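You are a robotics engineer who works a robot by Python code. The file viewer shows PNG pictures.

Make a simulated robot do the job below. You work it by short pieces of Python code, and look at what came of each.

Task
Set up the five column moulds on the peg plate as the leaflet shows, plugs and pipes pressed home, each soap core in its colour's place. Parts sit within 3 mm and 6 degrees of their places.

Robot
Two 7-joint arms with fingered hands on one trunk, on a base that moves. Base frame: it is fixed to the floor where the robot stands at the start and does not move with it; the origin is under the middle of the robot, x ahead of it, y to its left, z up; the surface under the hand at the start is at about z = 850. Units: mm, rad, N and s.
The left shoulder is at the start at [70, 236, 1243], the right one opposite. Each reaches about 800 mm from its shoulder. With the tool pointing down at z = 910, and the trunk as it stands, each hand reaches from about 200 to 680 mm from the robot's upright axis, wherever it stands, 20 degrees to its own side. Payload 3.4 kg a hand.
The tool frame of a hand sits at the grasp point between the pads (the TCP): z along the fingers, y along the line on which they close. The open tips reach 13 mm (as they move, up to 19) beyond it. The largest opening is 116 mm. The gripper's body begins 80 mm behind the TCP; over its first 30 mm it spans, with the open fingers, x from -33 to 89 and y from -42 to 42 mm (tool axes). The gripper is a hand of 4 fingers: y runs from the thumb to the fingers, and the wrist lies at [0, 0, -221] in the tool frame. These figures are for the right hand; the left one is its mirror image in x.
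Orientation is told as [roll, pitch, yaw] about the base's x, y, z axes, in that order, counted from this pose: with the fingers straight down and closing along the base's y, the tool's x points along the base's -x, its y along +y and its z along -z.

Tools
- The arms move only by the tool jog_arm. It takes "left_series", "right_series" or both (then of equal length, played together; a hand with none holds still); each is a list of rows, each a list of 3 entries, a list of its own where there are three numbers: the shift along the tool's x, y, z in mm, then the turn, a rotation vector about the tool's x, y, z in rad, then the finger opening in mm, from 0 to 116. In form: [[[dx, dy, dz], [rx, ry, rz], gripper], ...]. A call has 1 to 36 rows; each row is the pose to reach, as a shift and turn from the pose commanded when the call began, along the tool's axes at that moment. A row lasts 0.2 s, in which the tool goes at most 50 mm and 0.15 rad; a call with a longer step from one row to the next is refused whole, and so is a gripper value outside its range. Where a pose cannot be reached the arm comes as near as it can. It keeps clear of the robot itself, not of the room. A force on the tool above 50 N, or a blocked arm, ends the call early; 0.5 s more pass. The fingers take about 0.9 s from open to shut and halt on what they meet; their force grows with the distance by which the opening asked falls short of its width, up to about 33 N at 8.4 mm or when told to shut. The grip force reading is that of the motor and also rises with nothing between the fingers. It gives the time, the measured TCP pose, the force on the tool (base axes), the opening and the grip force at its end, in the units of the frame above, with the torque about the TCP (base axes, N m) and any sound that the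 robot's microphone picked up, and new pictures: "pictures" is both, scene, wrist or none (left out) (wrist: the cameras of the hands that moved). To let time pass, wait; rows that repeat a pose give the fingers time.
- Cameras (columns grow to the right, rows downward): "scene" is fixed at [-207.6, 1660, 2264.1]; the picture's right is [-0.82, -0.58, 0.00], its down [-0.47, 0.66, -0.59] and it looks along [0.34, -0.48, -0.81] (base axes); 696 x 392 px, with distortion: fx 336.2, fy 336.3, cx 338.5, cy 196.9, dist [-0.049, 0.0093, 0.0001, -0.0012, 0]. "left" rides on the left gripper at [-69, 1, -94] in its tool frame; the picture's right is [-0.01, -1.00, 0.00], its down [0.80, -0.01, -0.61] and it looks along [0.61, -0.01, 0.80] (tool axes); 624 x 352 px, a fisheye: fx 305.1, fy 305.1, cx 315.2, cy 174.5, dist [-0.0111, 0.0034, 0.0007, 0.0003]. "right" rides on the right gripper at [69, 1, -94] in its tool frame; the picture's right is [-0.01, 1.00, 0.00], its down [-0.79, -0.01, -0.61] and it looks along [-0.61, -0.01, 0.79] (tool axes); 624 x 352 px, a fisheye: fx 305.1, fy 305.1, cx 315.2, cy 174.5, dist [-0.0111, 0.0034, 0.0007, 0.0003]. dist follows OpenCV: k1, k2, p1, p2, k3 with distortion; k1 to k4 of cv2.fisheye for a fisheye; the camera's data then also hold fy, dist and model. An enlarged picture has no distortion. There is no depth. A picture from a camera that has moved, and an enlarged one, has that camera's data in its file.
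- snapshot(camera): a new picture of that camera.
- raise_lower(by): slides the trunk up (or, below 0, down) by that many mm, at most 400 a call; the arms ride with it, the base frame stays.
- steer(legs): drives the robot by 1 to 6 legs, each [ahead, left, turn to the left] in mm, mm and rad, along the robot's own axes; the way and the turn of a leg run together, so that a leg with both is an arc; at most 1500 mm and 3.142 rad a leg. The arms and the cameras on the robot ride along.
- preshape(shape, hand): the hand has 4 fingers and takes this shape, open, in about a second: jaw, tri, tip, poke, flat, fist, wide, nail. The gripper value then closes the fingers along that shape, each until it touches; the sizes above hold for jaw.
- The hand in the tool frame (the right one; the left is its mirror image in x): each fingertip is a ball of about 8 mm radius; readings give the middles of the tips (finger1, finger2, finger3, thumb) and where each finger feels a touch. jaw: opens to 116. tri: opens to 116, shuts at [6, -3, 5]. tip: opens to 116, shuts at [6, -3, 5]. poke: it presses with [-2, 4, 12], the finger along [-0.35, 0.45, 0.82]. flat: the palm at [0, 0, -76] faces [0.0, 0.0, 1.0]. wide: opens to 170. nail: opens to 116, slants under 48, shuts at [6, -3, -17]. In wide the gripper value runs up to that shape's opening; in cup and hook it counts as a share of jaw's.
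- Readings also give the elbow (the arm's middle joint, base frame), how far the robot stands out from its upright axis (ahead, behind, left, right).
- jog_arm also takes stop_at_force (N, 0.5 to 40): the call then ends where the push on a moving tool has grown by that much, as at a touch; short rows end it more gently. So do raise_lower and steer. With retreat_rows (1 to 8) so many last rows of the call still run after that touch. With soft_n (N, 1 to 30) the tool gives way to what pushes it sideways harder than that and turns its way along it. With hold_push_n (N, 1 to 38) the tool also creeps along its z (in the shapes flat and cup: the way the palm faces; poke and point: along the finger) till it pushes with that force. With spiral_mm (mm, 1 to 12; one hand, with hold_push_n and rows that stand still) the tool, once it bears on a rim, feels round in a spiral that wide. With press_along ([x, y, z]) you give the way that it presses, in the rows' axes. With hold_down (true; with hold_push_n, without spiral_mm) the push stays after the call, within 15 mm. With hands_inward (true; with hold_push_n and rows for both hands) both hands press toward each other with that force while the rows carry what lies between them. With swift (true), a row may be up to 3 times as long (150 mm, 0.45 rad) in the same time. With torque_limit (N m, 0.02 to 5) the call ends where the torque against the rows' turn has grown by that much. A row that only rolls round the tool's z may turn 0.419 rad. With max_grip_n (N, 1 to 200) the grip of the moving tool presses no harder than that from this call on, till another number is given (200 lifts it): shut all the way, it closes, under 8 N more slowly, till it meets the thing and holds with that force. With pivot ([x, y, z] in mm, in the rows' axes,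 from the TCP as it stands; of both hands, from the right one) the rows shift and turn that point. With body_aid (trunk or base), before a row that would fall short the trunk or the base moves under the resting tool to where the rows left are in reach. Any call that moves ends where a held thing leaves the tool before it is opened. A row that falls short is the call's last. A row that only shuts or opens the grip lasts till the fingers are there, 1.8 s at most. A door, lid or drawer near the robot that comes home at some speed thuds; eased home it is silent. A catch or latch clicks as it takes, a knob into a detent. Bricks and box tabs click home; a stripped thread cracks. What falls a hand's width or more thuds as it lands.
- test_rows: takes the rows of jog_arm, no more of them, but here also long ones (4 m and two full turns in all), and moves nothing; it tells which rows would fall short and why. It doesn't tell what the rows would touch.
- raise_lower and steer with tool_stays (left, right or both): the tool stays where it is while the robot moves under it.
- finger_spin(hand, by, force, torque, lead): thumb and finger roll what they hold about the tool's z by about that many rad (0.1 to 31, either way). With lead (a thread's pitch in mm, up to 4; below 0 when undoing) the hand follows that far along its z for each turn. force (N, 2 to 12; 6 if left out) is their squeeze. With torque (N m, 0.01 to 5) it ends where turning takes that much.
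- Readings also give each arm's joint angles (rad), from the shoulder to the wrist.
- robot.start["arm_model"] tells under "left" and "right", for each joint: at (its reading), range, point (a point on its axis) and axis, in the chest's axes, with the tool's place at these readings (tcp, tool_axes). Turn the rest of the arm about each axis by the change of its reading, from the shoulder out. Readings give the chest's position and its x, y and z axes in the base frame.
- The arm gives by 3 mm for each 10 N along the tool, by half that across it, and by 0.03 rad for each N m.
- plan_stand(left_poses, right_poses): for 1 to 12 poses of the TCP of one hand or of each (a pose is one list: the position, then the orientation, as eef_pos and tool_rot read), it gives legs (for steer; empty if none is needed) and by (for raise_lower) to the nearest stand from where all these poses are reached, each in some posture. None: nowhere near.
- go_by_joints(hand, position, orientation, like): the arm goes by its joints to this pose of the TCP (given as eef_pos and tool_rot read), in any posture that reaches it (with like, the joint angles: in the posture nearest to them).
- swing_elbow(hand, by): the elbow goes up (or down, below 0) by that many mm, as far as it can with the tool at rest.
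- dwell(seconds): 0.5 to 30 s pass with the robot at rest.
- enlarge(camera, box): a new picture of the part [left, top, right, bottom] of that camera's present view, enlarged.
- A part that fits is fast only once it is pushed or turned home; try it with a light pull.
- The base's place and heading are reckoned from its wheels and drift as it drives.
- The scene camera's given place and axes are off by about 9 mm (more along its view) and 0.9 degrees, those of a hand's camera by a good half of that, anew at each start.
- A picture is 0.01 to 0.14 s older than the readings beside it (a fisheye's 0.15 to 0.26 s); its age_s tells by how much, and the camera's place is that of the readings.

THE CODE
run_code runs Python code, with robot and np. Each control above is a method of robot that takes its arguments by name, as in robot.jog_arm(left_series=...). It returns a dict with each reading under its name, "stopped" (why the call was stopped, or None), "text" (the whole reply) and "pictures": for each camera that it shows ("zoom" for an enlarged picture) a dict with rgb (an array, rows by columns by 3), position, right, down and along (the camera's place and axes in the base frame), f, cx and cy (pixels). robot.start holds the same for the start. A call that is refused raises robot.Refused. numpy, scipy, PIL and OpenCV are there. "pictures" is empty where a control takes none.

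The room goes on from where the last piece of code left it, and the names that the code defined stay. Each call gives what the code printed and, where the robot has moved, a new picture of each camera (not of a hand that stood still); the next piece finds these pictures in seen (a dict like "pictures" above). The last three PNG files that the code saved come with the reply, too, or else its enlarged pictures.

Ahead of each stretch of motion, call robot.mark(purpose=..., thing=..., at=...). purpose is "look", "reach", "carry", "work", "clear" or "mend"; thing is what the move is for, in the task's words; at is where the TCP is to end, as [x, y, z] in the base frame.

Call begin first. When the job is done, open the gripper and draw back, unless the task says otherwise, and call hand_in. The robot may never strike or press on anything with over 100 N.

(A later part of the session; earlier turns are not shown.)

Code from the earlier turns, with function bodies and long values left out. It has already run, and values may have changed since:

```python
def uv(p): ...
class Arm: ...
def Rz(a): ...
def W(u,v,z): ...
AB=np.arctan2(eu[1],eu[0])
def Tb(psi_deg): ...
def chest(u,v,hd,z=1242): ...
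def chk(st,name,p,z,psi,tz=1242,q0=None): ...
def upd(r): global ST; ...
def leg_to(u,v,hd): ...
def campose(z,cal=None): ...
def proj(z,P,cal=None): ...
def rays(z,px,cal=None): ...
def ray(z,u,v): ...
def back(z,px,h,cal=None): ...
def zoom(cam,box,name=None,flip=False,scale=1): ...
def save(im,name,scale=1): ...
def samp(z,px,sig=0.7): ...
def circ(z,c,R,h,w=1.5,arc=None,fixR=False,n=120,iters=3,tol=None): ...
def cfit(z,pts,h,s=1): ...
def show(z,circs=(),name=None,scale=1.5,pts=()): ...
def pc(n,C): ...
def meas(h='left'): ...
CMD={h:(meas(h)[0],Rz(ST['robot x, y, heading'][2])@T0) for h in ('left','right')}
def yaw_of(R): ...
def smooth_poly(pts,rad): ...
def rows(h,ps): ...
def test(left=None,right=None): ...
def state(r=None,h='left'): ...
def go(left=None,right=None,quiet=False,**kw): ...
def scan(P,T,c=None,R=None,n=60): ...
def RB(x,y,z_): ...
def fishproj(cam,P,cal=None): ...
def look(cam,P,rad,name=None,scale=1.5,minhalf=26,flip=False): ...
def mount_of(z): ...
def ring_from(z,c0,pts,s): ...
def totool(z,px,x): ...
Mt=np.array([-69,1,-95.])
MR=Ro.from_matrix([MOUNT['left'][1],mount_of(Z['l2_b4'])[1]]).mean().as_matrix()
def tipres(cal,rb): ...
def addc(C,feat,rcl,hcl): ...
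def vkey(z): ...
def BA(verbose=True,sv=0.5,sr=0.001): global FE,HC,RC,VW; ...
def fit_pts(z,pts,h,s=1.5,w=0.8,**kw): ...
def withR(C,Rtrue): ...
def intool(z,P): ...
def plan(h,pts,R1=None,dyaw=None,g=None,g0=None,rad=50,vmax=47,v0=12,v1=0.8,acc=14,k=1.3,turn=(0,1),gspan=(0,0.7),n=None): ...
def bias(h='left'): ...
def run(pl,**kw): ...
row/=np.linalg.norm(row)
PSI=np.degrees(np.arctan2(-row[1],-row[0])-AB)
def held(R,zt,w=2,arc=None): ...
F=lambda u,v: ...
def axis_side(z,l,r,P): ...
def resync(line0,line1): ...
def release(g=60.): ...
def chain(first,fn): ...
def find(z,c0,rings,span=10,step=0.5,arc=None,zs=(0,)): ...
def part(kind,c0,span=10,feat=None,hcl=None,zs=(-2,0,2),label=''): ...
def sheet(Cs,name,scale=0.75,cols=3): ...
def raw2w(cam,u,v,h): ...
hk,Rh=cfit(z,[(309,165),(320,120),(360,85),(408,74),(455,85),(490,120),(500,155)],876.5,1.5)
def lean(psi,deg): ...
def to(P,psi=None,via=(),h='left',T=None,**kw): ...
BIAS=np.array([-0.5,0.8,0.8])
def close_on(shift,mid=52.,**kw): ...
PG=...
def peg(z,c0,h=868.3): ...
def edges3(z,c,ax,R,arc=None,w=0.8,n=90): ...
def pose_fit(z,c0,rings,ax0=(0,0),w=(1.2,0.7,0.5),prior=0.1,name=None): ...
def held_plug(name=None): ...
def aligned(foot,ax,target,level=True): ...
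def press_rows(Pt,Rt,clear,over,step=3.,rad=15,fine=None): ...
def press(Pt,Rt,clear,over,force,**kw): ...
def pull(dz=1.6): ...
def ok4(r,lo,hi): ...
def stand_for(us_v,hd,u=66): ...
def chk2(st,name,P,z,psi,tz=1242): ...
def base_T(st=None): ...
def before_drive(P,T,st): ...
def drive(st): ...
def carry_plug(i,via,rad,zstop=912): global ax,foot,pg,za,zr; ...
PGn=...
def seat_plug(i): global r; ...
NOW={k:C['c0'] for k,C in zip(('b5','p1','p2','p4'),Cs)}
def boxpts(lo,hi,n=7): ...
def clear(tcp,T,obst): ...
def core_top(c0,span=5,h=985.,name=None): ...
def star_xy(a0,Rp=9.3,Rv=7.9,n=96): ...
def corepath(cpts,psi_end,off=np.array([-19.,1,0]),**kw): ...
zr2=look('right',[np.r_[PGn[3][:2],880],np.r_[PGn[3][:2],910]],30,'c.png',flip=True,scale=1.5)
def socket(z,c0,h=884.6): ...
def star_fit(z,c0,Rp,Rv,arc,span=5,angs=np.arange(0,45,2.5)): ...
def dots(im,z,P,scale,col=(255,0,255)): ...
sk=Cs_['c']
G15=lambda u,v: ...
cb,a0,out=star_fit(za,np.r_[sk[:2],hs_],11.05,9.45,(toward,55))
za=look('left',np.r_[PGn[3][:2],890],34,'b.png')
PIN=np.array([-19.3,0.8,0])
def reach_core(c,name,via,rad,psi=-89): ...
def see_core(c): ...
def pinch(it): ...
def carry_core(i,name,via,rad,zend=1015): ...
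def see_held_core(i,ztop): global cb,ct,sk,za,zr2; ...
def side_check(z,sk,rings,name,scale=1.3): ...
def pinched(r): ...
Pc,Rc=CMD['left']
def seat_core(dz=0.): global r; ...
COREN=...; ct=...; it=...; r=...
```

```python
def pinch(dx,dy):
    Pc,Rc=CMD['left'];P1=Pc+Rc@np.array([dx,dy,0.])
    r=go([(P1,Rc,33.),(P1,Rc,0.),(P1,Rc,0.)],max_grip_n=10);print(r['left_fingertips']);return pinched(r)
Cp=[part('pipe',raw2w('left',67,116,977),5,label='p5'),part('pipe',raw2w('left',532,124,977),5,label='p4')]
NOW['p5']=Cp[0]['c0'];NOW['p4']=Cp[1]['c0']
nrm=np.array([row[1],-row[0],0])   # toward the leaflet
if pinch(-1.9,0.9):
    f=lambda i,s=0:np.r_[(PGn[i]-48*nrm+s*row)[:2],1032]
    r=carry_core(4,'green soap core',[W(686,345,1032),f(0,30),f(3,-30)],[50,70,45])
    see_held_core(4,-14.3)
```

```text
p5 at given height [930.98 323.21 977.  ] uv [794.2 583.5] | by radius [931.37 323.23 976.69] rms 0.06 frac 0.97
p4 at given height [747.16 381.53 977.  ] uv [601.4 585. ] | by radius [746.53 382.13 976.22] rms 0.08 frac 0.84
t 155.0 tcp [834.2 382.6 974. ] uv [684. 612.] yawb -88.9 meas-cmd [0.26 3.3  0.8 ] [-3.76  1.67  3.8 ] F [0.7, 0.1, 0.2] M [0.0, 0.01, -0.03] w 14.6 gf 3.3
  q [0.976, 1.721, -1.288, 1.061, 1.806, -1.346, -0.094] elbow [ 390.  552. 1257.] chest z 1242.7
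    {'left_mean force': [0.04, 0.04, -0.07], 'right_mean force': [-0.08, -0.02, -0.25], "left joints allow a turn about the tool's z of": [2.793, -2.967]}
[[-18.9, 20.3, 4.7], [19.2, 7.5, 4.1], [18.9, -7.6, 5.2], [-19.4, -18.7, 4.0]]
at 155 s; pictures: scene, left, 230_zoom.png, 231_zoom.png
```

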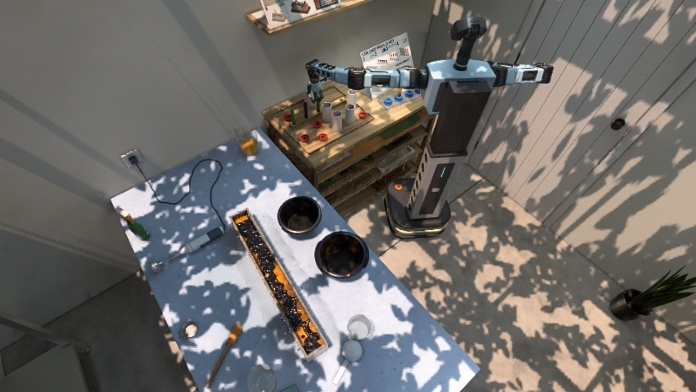

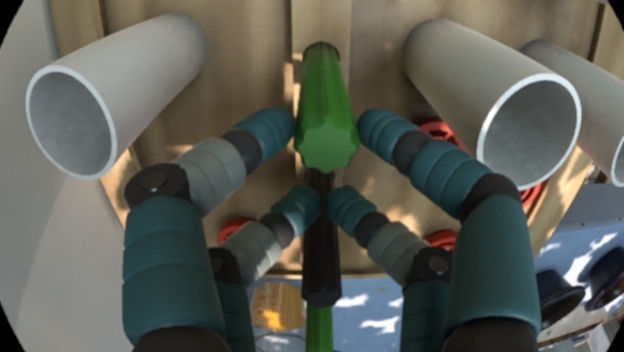

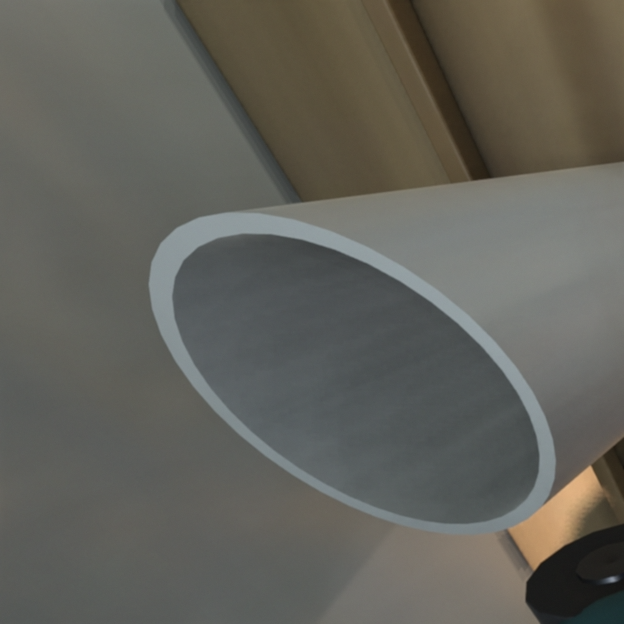

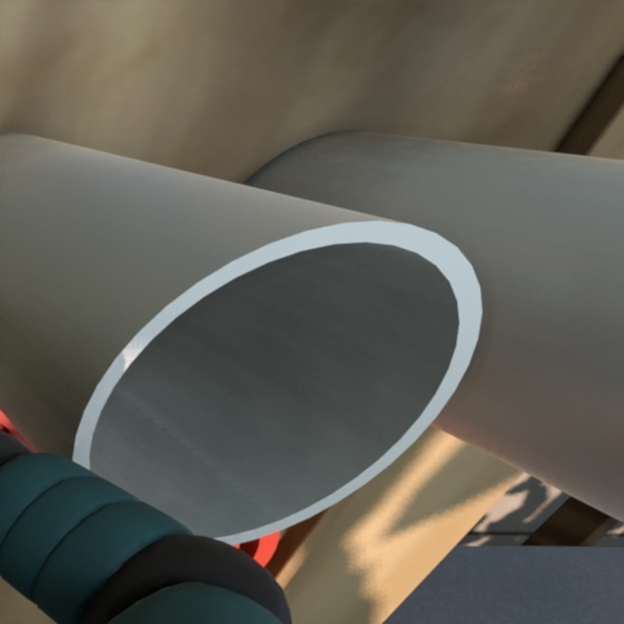

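```python
Pc,Rc=CMD['left'];r=go([(Pc,Rc,0.)]);print(r['left_fingertips'])
if pinched(r):
    f=lambda i,s=0:np.r_[(PGn[i]-48*nrm+s*row)[:2],1032]
    r=carry_core(4,'green soap core',[W(686,345,1032),f(0,30),f(3,-30)],[50,70,45])
    see_held_core(4,-14.0)
```

```text
t 155.9 tcp [834.3 382.6 973.7] uv [684. 612.] yawb -88.9 meas-cmd [0.36 3.3  0.5 ] [-3.76  1.67  3.8 ] F [-0.6, 0.3, 0.1] M [0.01, -0.05, -0.01] w 14.0 gf 10.0
  q [0.976, 1.721, -1.29, 1.061, 1.806, -1.346, -0.094] elbow [ 390.  552. 1257.] chest z 1242.7
    {'left_mean force': [0.05, 0.06, -0.06], 'left_touch': [[-19.4, 11.6, 4.2], None, None, [-19.5, -11.1, 4.7]], 'right_mean force': [-0.2, -0.13, -0.17], "left joints allow a turn about the tool's z of": [2.793, -2.967]}
[[-18.8, 17.0, 4.4], [18.6, 4.6, 4.3], [18.8, -5.5, 4.1], [-19.0, -15.1, 4.6]]
31
[[685.0, 608.0, 974.0], [685.0, 608.0, 977.0], [685.0, 608.0, 982.0], [685.0, 608.0, 994.0], [685.0, 608.0, 1013.0], [685.0, 590.0, 1029.0], [686.0, 555.0, 1030.0], [686.0, 516.0, 1030.0], [687.0, 476.0, 1030.0], [687.0, 437.0, 1031.0], [687.0, 398.0, 1031.0], [673.0, 362.0, 1031.0], [644.0, 335.0, 1031.0], [611.0, 314.0, 1031.0], [578.0, 293.0, 1031.0], [545.0, 272.0, 1031.0], [512.0, 251.0, 1031.0], [484.0, 223.0, 1031.0], [465.0, 189.0, 1031.0], [455.0, 151.0, 1031.0], [450.0, 112.0, 1031.0], [445.0, 73.0, 1031.0], [440.0, 35.0, 1031.0], [435.0, -4.0, 1031.0], [429.0, -43.0, 1031.0], [429.0, -82.0, 1029.0], [439.0, -112.0, 1025.0], [451.0, -132.0, 1020.0], [460.0, -145.0, 1016.0], [463.0, -150.0, 1015.0], [464.0, -151.0, 1014.0]]
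t 163.2 tcp [ 399.9 -280.  1014.8] uv [ 465. -150.] yawb -97.6 meas-cmd [0.97 1.45 0.6 ] [ 0.32 -3.63  1.03] F [0.2, -0.7, -0.4] M [0.03, 0.02, 0.01] w 12.6 gf 10.3
  q [1.408, 0.038, -1.354, 1.201, 1.337, -1.702, 1.557] elbow [ 471.  159. 1203.] chest z 1240.8
    {'left_touch': [[-20.0, 11.1, 3.5], None, None, [-20.5, -10.7, 3.2]], "left joints allow a turn about the tool's z of": [4.538, -1.396]}
plug top (array([ 391.57, -299.24,  884.6 ]), 'R 22.68 rms 0.03 frac 1.00')
   by radius [ 391.68 -298.95  883.26]
core top [ 389.85 -301.67 1028.43] uv [ 461.49 -173.24] star angle to the bench -7
core shoulder [ 392.45 -300.67  905.58] in tool [-20.67   1.62 108.88] top in tool [-22.77   0.21 -13.98] d [ -0.88   1.43 -20.98] star -0.29260950233197036
at 163 s; pictures: scene, left, a.png, b.png
```

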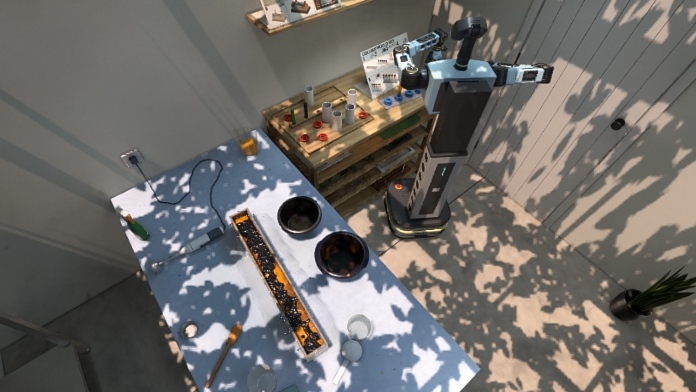

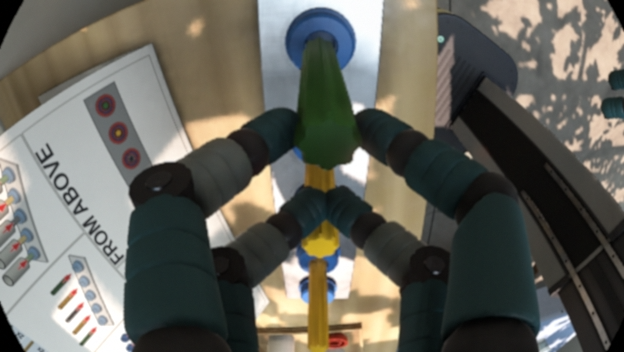

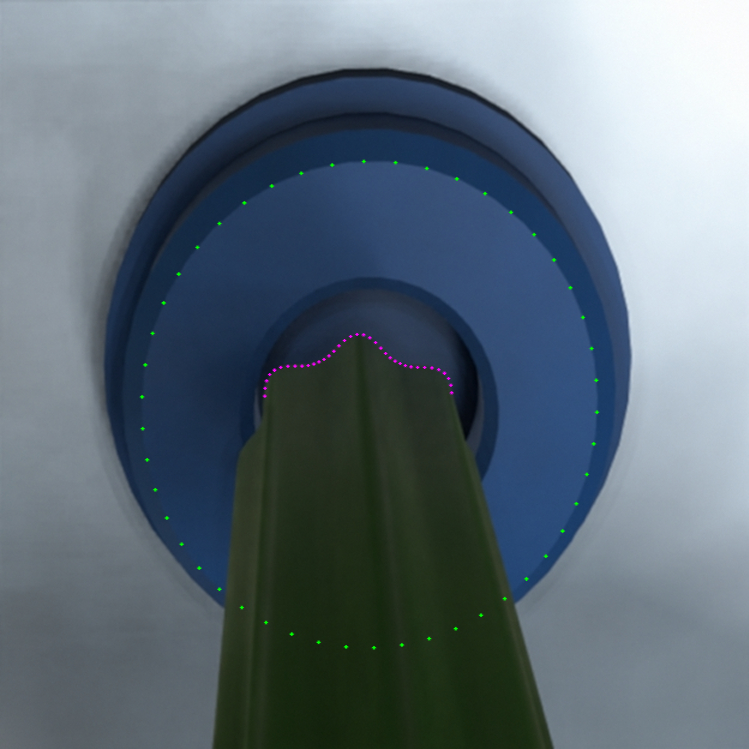

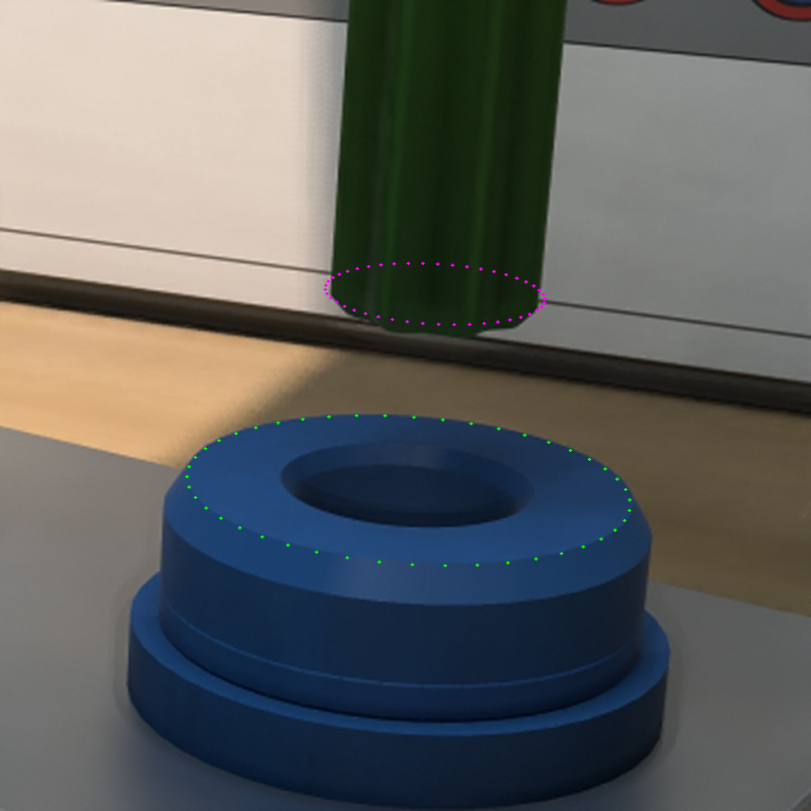

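```python
if seat_core(0.0):
    PGn[4][:2]=sk[:2]
    A2=(66,362,-48.5)
    P=meas()[0];T=Tb(-89);above_k=np.r_[COREN['k'][:2],1025]-T@PIN
    Pp,Tp=before_drive(above_k,T,A2);print(uv(Pp))
    pl=chain(release(44),lambda:to(Pp,T=Tp,via=[np.r_[P[:2],1040],W(520,100,1042),W(610,380,1040)],rad=[18,100,120],turn=(0.1,1),v1=6,v0=10))
    print(len(pl));print(np.array([uv(p[0]) for p in pl]).round(0).tolist())
    robot.mark(purpose='reach',thing='black soap core',at=np.r_[above_k[:2],974].tolist())
    r=run(pl)
    zr=look('right',[np.r_[PGn[1][:2],880],np.r_[PGn[4][:2],1010],np.r_[PGn[4][:2],880]],30,'b.png',flip=True,scale=1.5)
    if r is not None:
        r=drive(A2);CMD['left']=(meas()[0]-BIAS,CMD['left'][1])
        ct,ang=core_top(COREN['k'],span=9,name='a.png')
        zz=look('left',np.r_[ct[:2],876],20);Ch=circ(zz,np.r_[ct[:2],875.5],12.0,875.5,w=2.5,arc=(np.degrees(yaw_of(meas()[1])),85),fixR=True);pc('hole',Ch)
```

```text
tilt [-1.21 -0.47]
t 166.2 tcp [ 401.3 -278.5  984.2] uv [ 466. -148.] yawb -97.6 meas-cmd [0.94 0.63 5.7 ] [-5.63 -2.85  0.96] F [-0.7, 0.6, -0.4] M [0.0, 0.02, -0.01] w 13.7 gf 9.9
  q [1.347, 0.068, -1.384, 1.22, 1.311, -1.627, 1.548] elbow [ 473.  166. 1191.] chest z 1245.8
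  STOP stopped in row 11 (left hand): the force on the tool changed by as much as was asked; the commanded pose now lies on the row's line, as far along as the tool got {'left_touch': [[-20.0, 10.9, 4.0], None, None, [-19.6, -9.4, 3.1]], "left joints allow a turn about the tool's z of": [4.538, -1.745], 'stopped in row 11 (left hand)': "the force on the tool changed by as much as was asked; the commanded pose now lies on the row's line, as far along as the tool got"}
  seat expected 984.3004736571569 got 984.2 heard None
went down 30.59999999999991 of 30.699526342843114
[ 562.86  651.82 1025.  ]
22
[[465.0, -149.0, 983.0], [465.0, -149.0, 1000.0], [466.0, -147.0, 1030.0], [475.0, -108.0, 1040.0], [485.0, -62.0, 1040.0], [495.0, -17.0, 1040.0], [505.0, 29.0, 1041.0], [516.0, 74.0, 1041.0], [529.0, 119.0, 1041.0], [542.0, 164.0, 1041.0], [556.0, 208.0, 1040.0], [570.0, 252.0, 1040.0], [583.0, 297.0, 1040.0], [592.0, 343.0, 1039.0], [597.0, 389.0, 1037.0], [597.0, 435.0, 1036.0], [593.0, 482.0, 1034.0], [585.0, 528.0, 1031.0], [577.0, 573.0, 1028.0], [570.0, 613.0, 1026.0], [566.0, 639.0, 1025.0], [564.0, 651.0, 1024.0]]
t 172.9 tcp [ 730.2  457.9 1022.4] uv [563. 653.] yawb -72.6 meas-cmd [-0.4   1.93 -1.8 ] [-1.    1.99  2.85] F [0.4, 0.1, 0.0] M [0.04, -0.01, 0.0] w 43.6 gf 0.0
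  q [1.213, 2.196, -1.475, 1.51, 1.796, -1.389, 0.168] elbow [ 269.  586. 1295.] chest z 1244.1
    {"left joints allow a turn about the tool's z of": [3.142, -3.316]}
base [ 62.89 363.43   0.  ] -48.675359723544624
t 175.0 tcp [ 859.5  468.8 1022.6] uv [683. 701.] yawb -89.0 meas-cmd [ 3.4  -1.56 -1.6 ] [-0.8   4.4   4.85] F [-0.1, 0.5, -0.2] M [0.03, 0.04, 0.0] w 43.6 gf 0.1
  q [1.213, 2.196, -1.478, 1.511, 1.798, -1.388, 0.168] elbow [ 383.  721. 1294.] chest z 1243.0
core top [856.61 453.33 985.  ] uv [684.76 685.86] star angle to the bench 2
hole (array([856.74, 453.72, 875.5 ]), 'R 12.00 rms 0.05 frac 0.98')
at 175 s; pictures: scene, right, left, b.png, a.png
```

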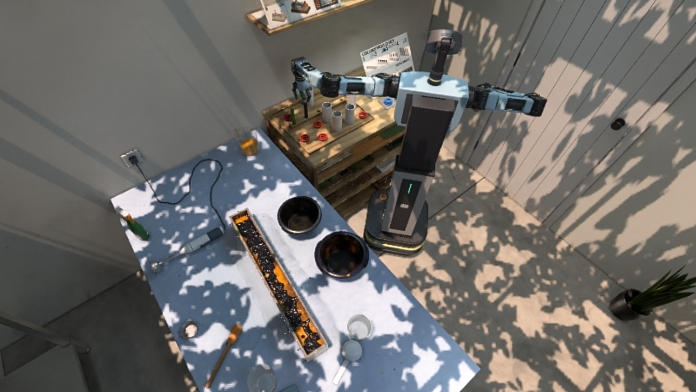

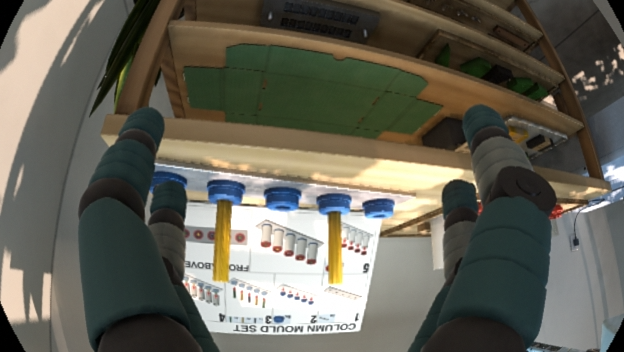

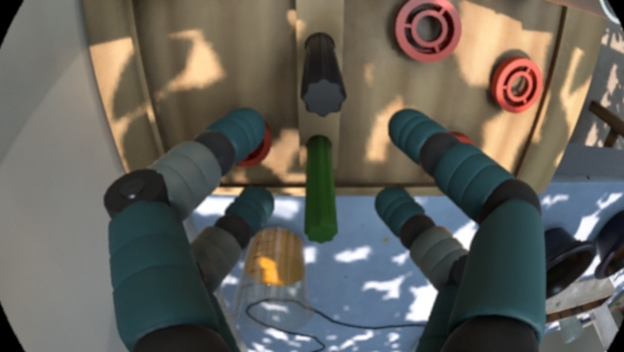

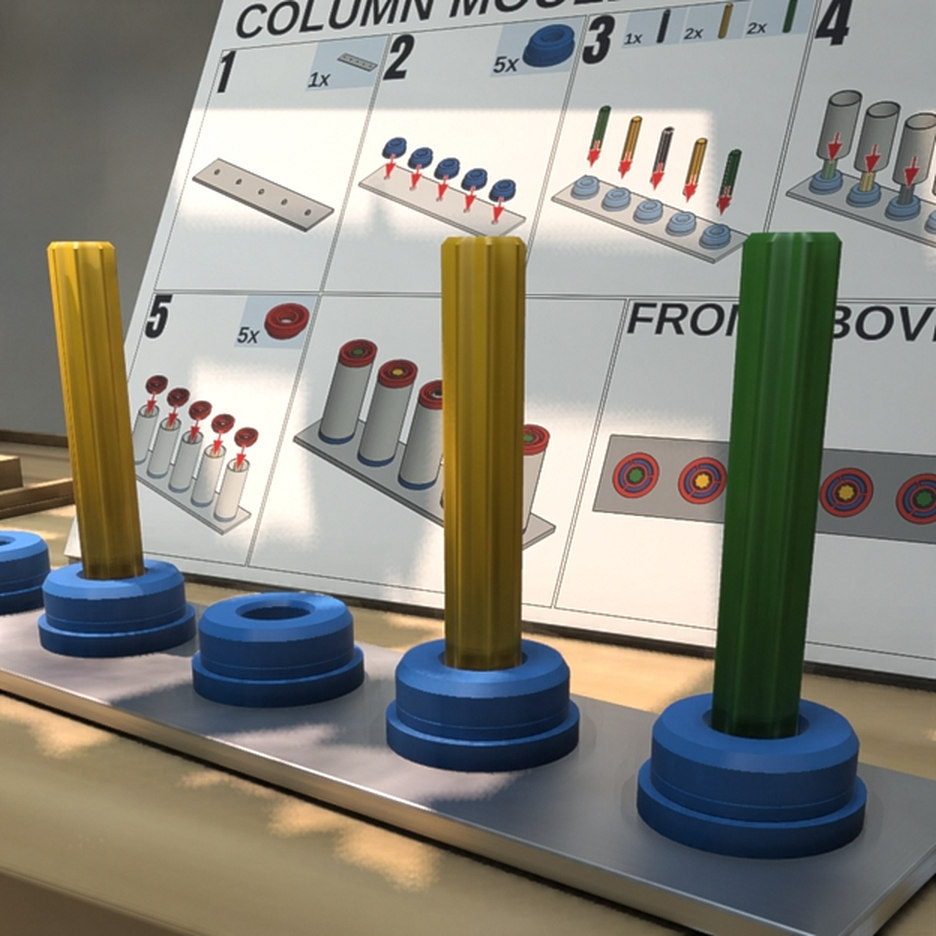

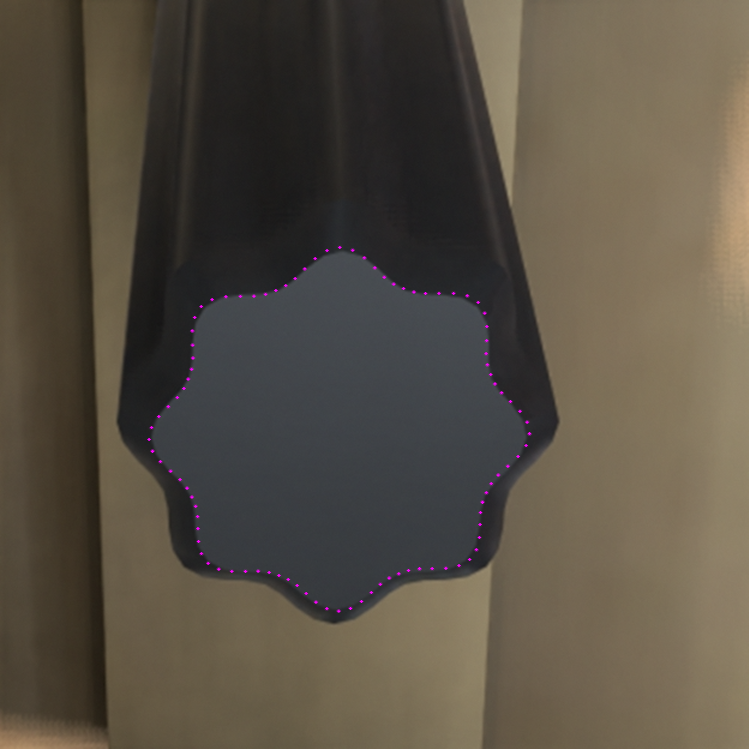

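```python
it=intool(zz,(ct+Ch['c'])/2);print('in tool',intool(zz,ct),intool(zz,Ch['c']))
ctg,_=core_top(COREN['g1']+(ct-COREN['k'])*[1,1,0],span=4,name='c.png')
Cc=[part('cap',raw2w('left',428,28,874),5,label='r4'),part('cap',raw2w('left',517,84,874),5,label='r2')]
print('first stand: r4',FE['r4'],'r2',FE['r2'])
drA=np.r_[np.mean([Cc[0]['c0'][:2]-FE['r4'],Cc[1]['c0'][:2]-FE['r2'],ct[:2]-hk[:2]],0),0];print(drA)
Pc,Rc=CMD['left'];top=intool(zz,ct);P1=Pc+Rc@np.array([it[0]-PIN[0],it[1]-0.3,top[2]+12.5])
pl=plan('left',[P1+[0,0,30],P1],rad=15,v0=6,v1=3)
pl+=[(P1,Rc,0.)]*4
r=run(pl,max_grip_n=10);print(r['left_fingertips'])
if not pinched(r): r=go([(P1,Rc,0.)])
PGn=PG.copy();PGn[2]=[462.6,-142.0,868.3];PGn[3]=PGn[2]-85.3*row;PGn[4]=PGn[2]-170.6*row;PGn+=drA
if pinched(r):
    f=lambda i,s=0:np.r_[(PGn[i]-48*nrm+s*row)[:2],1032]
    r=carry_core(2,'black soap core',[W(690,345,1032),f(0,40),f(1,-28)],[50,70,40])
    see_held_core(2,-13.0)
```

```text
in tool [-17.02   0.49  37.58] [-16.14   0.72 147.08]
core top [881.73 541.48 985.  ] uv [682.75 777.49] star angle to the bench 2
r4 at given height [765.59 458.83 874.  ] uv [596.2 664.3] | by radius [765.42 458.96 873.47] rms 0.04 frac 0.97
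r2 at given height [674.98 527.19 874.  ] uv [489.4 702.9] | by radius [674.64 527.44 873.53] rms 0.05 frac 0.98
first stand: r4 [761.62 458.52] r2 [670.35 527.52]
[4.23 0.04 0.  ]
t 178.5 tcp [861.4 471.  971.7] uv [684. 704.] yawb -89.0 meas-cmd [ 0.37  0.57 -0.02] [-0.8   4.4   4.85] F [0.9, -0.5, -0.2] M [0.0, -0.03, -0.02] w 11.3 gf 4.8
  q [1.234, 2.149, -1.63, 1.484, 1.798, -1.25, 0.155] elbow [ 394.  716. 1282.] chest z 1243.8
    {'left_mean force': [-0.02, 0.19, -0.23], 'left_touch': [[-20.3, 12.8, 3.9], None, None, [-19.8, -9.7, 3.9]], 'right_mean force': [0.06, 0.05, -0.14], "left joints allow a turn about the tool's z of": [3.142, -2.967]}
[[-19.3, 18.7, 4.2], [18.7, 6.6, 4.4], [18.6, -5.0, 4.5], [-19.1, -15.6, 3.8]]
29
[[684.0, 703.0, 972.0], [684.0, 703.0, 975.0], [684.0, 703.0, 981.0], [684.0, 703.0, 993.0], [684.0, 703.0, 1012.0], [684.0, 686.0, 1029.0], [685.0, 650.0, 1030.0], [686.0, 611.0, 1030.0], [687.0, 571.0, 1030.0], [688.0, 532.0, 1030.0], [689.0, 492.0, 1030.0], [690.0, 453.0, 1031.0], [691.0, 413.0, 1031.0], [684.0, 375.0, 1031.0], [659.0, 345.0, 1031.0], [625.0, 325.0, 1031.0], [590.0, 305.0, 1031.0], [556.0, 285.0, 1031.0], [522.0, 266.0, 1031.0], [492.0, 240.0, 1031.0], [471.0, 207.0, 1031.0], [460.0, 169.0, 1031.0], [455.0, 130.0, 1031.0], [455.0, 91.0, 1030.0], [465.0, 60.0, 1025.0], [477.0, 40.0, 1020.0], [486.0, 26.0, 1016.0], [489.0, 22.0, 1015.0], [490.0, 20.0, 1014.0]]
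t 185.6 tcp [ 475.1 -125.9 1016.7] uv [491.  20.] yawb -97.6 meas-cmd [ 0.73 -0.82  2.5 ] [-2.61  4.33  1.01] F [0.1, -0.4, -0.9] M [0.01, 0.02, 0.01] w 10.6 gf 9.7
  q [1.367, 0.394, -1.281, 1.347, 1.339, -1.723, 1.625] elbow [ 521.  325. 1199.] chest z 1242.8
    {'left_touch': [[-20.1, 12.2, 3.3], None, None, [-20.7, -8.0, 3.7]], "left joints allow a turn about the tool's z of": [4.538, -1.396]}
plug top (array([ 461.52, -143.66,  884.6 ]), 'R 22.69 rms 0.03 frac 0.96')
   by radius [ 461.59 -143.38  883.34]
core top [ 469.05 -146.57 1028.66] uv [491.42  -1.68] star angle to the bench -10
core shoulder [ 466.85 -144.37  905.81] in tool [-20.15  -0.14 109.95] top in tool [-21.84   2.68 -12.89] d [ -5.33   0.71 -21.21] star -0.29260950233197036
at 186 s; pictures: scene, left, c.png, a.png, b.png
```

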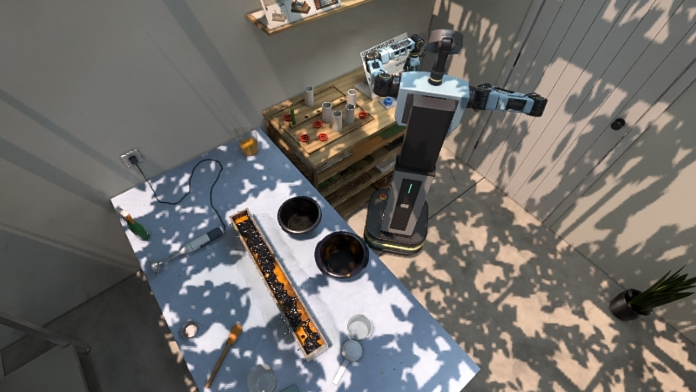

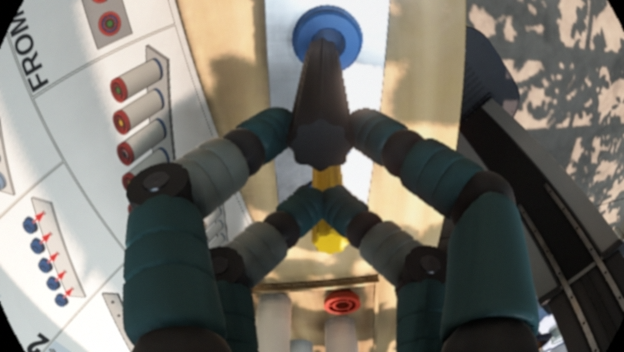

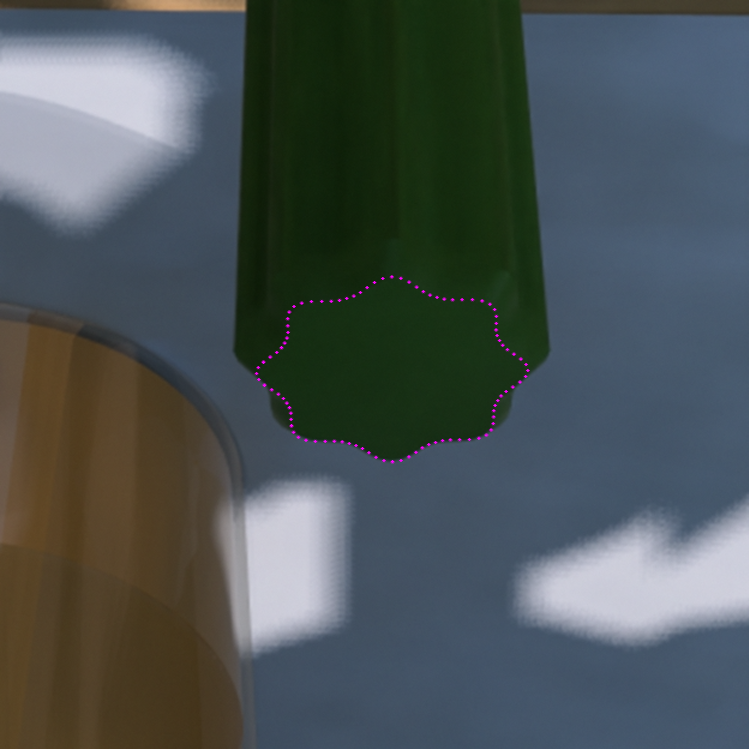

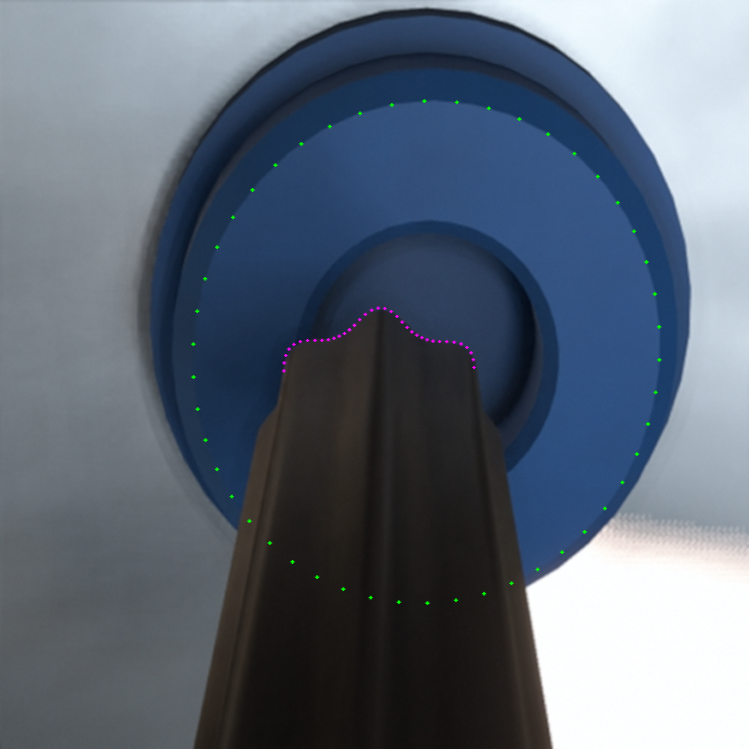

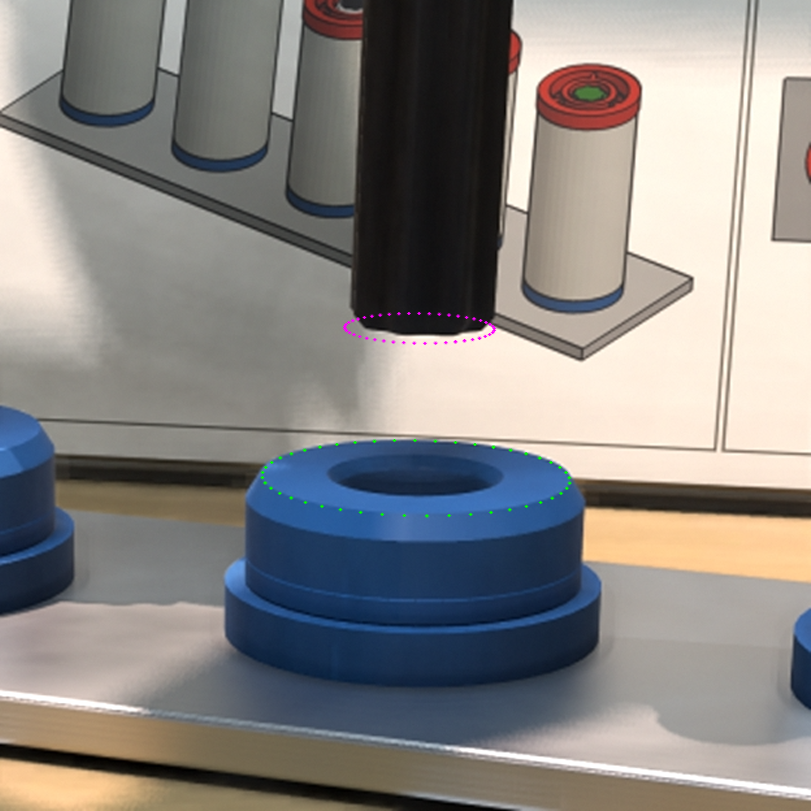

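```python
def seat_core(dzs=0.):
    global r,sk
    o=campose(za)[0];sk2=o+(sk-o)*(sk[2]-dzs-o[2])/(sk[2]-o[2])
    axc=(ct-cb)/np.linalg.norm(ct-cb);print('tilt',np.degrees(axc[:2]))
    Pt,Rt=aligned(cb-2.0*axc,axc,sk2-[0,0,11.4]);z0=meas()[0][2];want=CMD['left'][0][2]-Pt[2]
    r=press(Pt,Rt,clear=16,over=6,force=4,rad=8);went=z0-meas()[0][2];print('went down',went,'of',want);sk=sk2
    return bool(r['stopped']) and went>want-2.5
if seat_core(2.0):
    shift=np.r_[sk[:2]-PGn[2][:2],0];PGn[2]+=shift;PGn[0]+=shift*0.8;PGn[1]+=shift*0.9
    r=reach_core(ctg,'green soap core',[W(560,230,1040),W(670,480,1040)],[100,120])
    it,ct=see_core(ctg)
    zr=look('right',[np.r_[PGn[0][:2],880],np.r_[PGn[3][:2],1010]],40,'b.png',flip=True,scale=1.5)
```

```text
tilt [ 1.03 -1.03]
t 188.7 tcp [ 467.6 -122.9  981.8] uv [483.  21.] yawb -97.5 meas-cmd [ 0.41 -0.92  5.48] [-1.21  5.63  2.11] F [0.5, -0.7, 0.5] M [0.02, 0.01, 0.01] w 10.6 gf 10.2
  q [1.306, 0.398, -1.309, 1.386, 1.279, -1.662, 1.656] elbow [ 518.  327. 1182.] chest z 1242.8
  STOP stopped in row 11 (left hand): the force on the tool changed by as much as was asked; the commanded pose now lies on the row's line, as far along as the tool got {'left_touch': [[-19.6, 12.6, 3.9], None, None, [-19.9, -8.2, 3.7]], "left joints allow a turn about the tool's z of": [4.538, -1.396], 'stopped in row 11 (left hand)': "the force on the tool changed by as much as was asked; the commanded pose now lies on the row's line, as far along as the tool got"}
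  seat expected 982.1202933435063 got 981.8 heard None
went down 34.90000000000009 of 32.87970665649368
24
[[482.0, 21.0, 981.0], [483.0, 21.0, 998.0], [485.0, 23.0, 1028.0], [499.0, 62.0, 1035.0], [515.0, 106.0, 1036.0], [532.0, 150.0, 1037.0], [548.0, 194.0, 1038.0], [566.0, 237.0, 1039.0], [583.0, 280.0, 1039.0], [602.0, 323.0, 1039.0], [621.0, 366.0, 1039.0], [638.0, 410.0, 1039.0], [653.0, 454.0, 1039.0], [664.0, 500.0, 1038.0], [671.0, 546.0, 1037.0], [675.0, 592.0, 1036.0], [677.0, 639.0, 1035.0], [678.0, 686.0, 1034.0], [680.0, 733.0, 1033.0], [682.0, 779.0, 1029.0], [682.0, 796.0, 1001.0], [682.0, 796.0, 981.0], [682.0, 796.0, 975.0], [682.0, 796.0, 973.0]]
t 195.4 tcp [886.3 559.6 971.1] uv [682. 796.] yawb -89.1 meas-cmd [-0.53  0.16 -2.1 ] [-0.72  4.96  0.78] F [-0.3, -0.7, -0.4] M [0.02, 0.0, 0.04] w 43.8 gf 0.1
  q [1.316, 2.117, -1.723, 1.143, 1.855, -1.299, -0.159] elbow [ 398.  721. 1268.] chest z 1242.7
    {"left joints allow a turn about the tool's z of": [2.793, -3.316]}
core top [879.73 538.98 985.  ] uv [681.58 774.51] star angle to the bench -1
hole (array([879.95, 539.49, 875.5 ]), 'R 12.00 rms 0.06 frac 0.93')
top in tool [-22.29  -1.39 -13.98] hole in tool [-21.53  -1.04  95.52]
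at 195 s; pictures: scene, left, a.png, b.png
```

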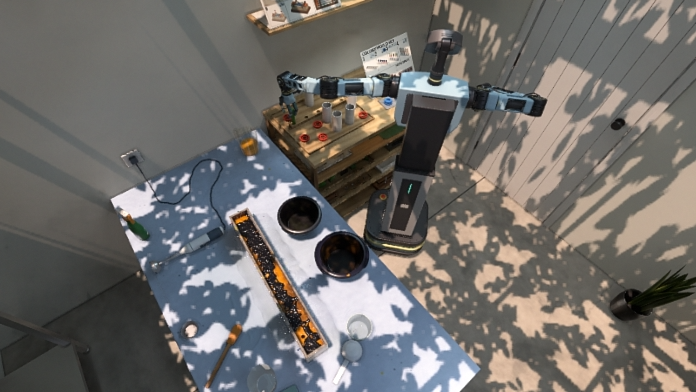

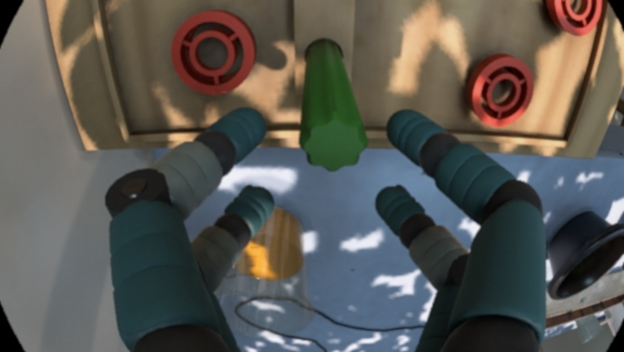

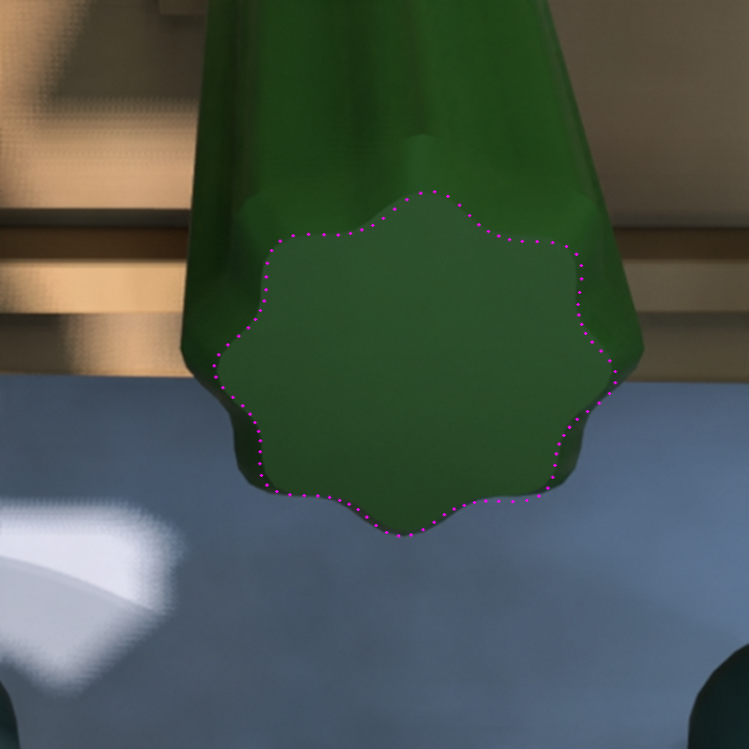

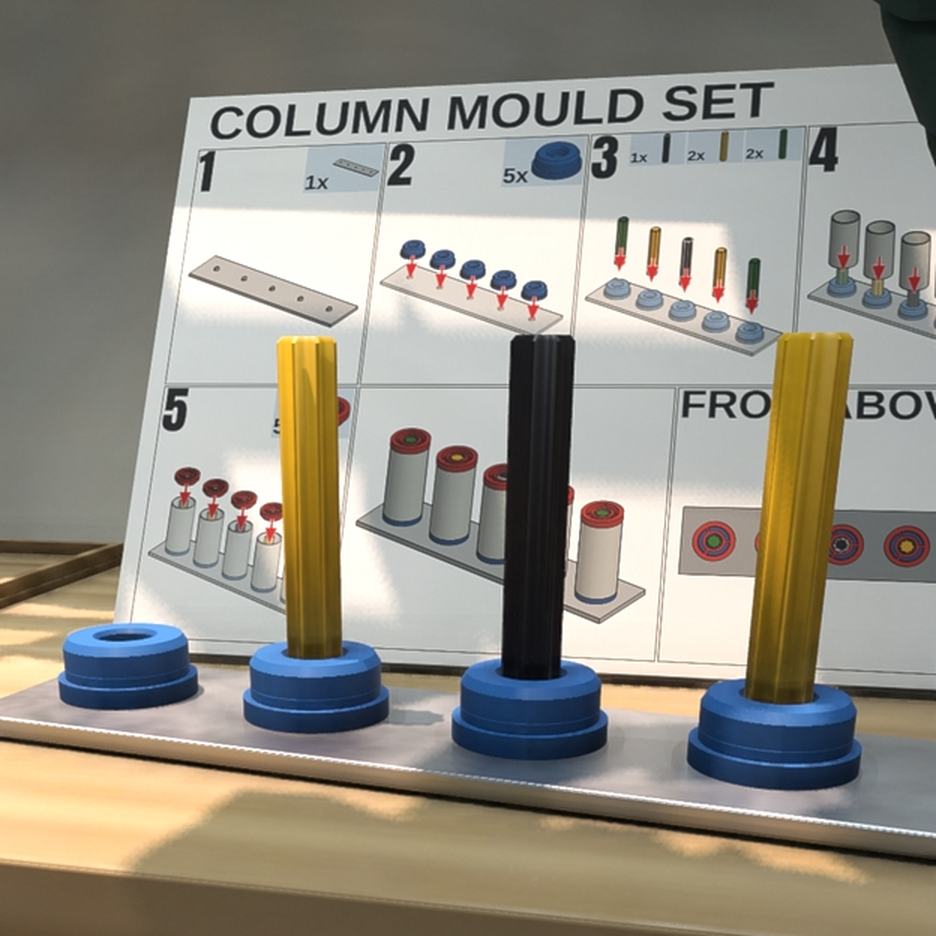

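```python
def pinch(dx,dy):
    Pc,Rc=CMD['left'];P1=Pc+Rc@np.array([dx,dy,0.])
    r=go([(P1,Rc,33.)]+[(P1,Rc,0.)]*4,max_grip_n=10);print(r['left_fingertips'])
    if not pinched(r): r=go([(P1,Rc,0.)])
    return pinched(r)
Cc=[part('cap',raw2w('left',214,52,874),5,label='r5'),part('cap',raw2w('left',499,90,874),5,label='r3')]
if pinch(-1.0,-1.4):
    r=carry_core(0,'green soap core',[W(690,345,1032),W(555,262,1030)],[50,50])
    see_held_core(0,-13.0)
```

```text
r5 at given height [948.92 515.52 874.  ] uv [754.6 772.5] | by radius [949.15 515.59 873.46] rms 0.05 frac 0.98
r3 at given height [752.75 593.54 874.  ] uv [544.2 789.2] | by radius [752.38 593.86 873.41] rms 0.04 frac 0.97
t 197.9 tcp [884.6 558.2 972.3] uv [681. 794.] yawb -89.1 meas-cmd [-0.6  -0.67 -0.9 ] [-0.72  4.96  0.78] F [-0.4, -0.5, -0.3] M [-0.02, 0.0, -0.01] w 10.5 gf 9.5
  q [1.314, 2.128, -1.721, 1.157, 1.854, -1.297, -0.154] elbow [ 395.  719. 1267.] chest z 1242.7
    {'left_mean force': [-0.12, -0.15, 0.12], 'left_touch': [[-20.2, 13.3, 3.6], None, None, [-19.7, -8.2, 3.9]], 'right_mean force': [0.01, 0.1, -0.11], "left joints allow a turn about the tool's z of": [2.793, -3.491]}
[[-18.8, 17.4, 4.2], [19.5, 7.2, 3.3], [19.0, -4.1, 3.4], [-19.5, -13.4, 4.2]]
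26
[[681.0, 795.0, 974.0], [681.0, 795.0, 977.0], [681.0, 795.0, 982.0], [681.0, 795.0, 994.0], [681.0, 795.0, 1013.0], [681.0, 776.0, 1029.0], [682.0, 741.0, 1029.0], [683.0, 702.0, 1030.0], [684.0, 662.0, 1030.0], [685.0, 623.0, 1030.0], [686.0, 584.0, 1030.0], [687.0, 544.0, 1030.0], [689.0, 505.0, 1031.0], [690.0, 465.0, 1031.0], [691.0, 426.0, 1031.0], [688.0, 387.0, 1031.0], [669.0, 353.0, 1031.0], [637.0, 330.0, 1030.0], [604.0, 309.0, 1030.0], [572.0, 286.0, 1029.0], [547.0, 257.0, 1025.0], [530.0, 230.0, 1021.0], [519.0, 208.0, 1018.0], [511.0, 194.0, 1015.0], [508.0, 189.0, 1014.0], [508.0, 187.0, 1014.0]]
t 204.4 tcp [ 541.4   28.3 1015.5] uv [509. 187.] yawb -97.4 meas-cmd [ 1.15 -0.96  1.3 ] [-2.12  3.    4.02] F [-0.8, -0.2, -0.1] M [0.03, 0.03, 0.04] w 11.4 gf 10.2
  q [1.227, 1.005, -1.192, 2.035, 1.442, -1.721, 1.7] elbow [ 558.  491. 1194.] chest z 1240.7
    {'left_touch': [[-20.2, 13.0, 3.8], None, None, [-20.0, -8.9, 3.5]], "left joints allow a turn about the tool's z of": [4.712, -1.222]}
plug top (array([532.73,  10.75, 884.6 ]), 'R 22.82 rms 0.03 frac 1.00')
   by radius [532.74  10.75 884.58]
core top [ 535.65    8.86 1029.36] uv [509.2  166.48] star angle to the bench -10
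core shoulder [533.65   9.46 906.51] in tool [-20.14  -0.21 109.95] top in tool [-20.47   2.26 -12.89] d [ -0.92   1.29 -21.91] star -0.29260950233197036
at 204 s; pictures: scene, left, a.png, b.png
```

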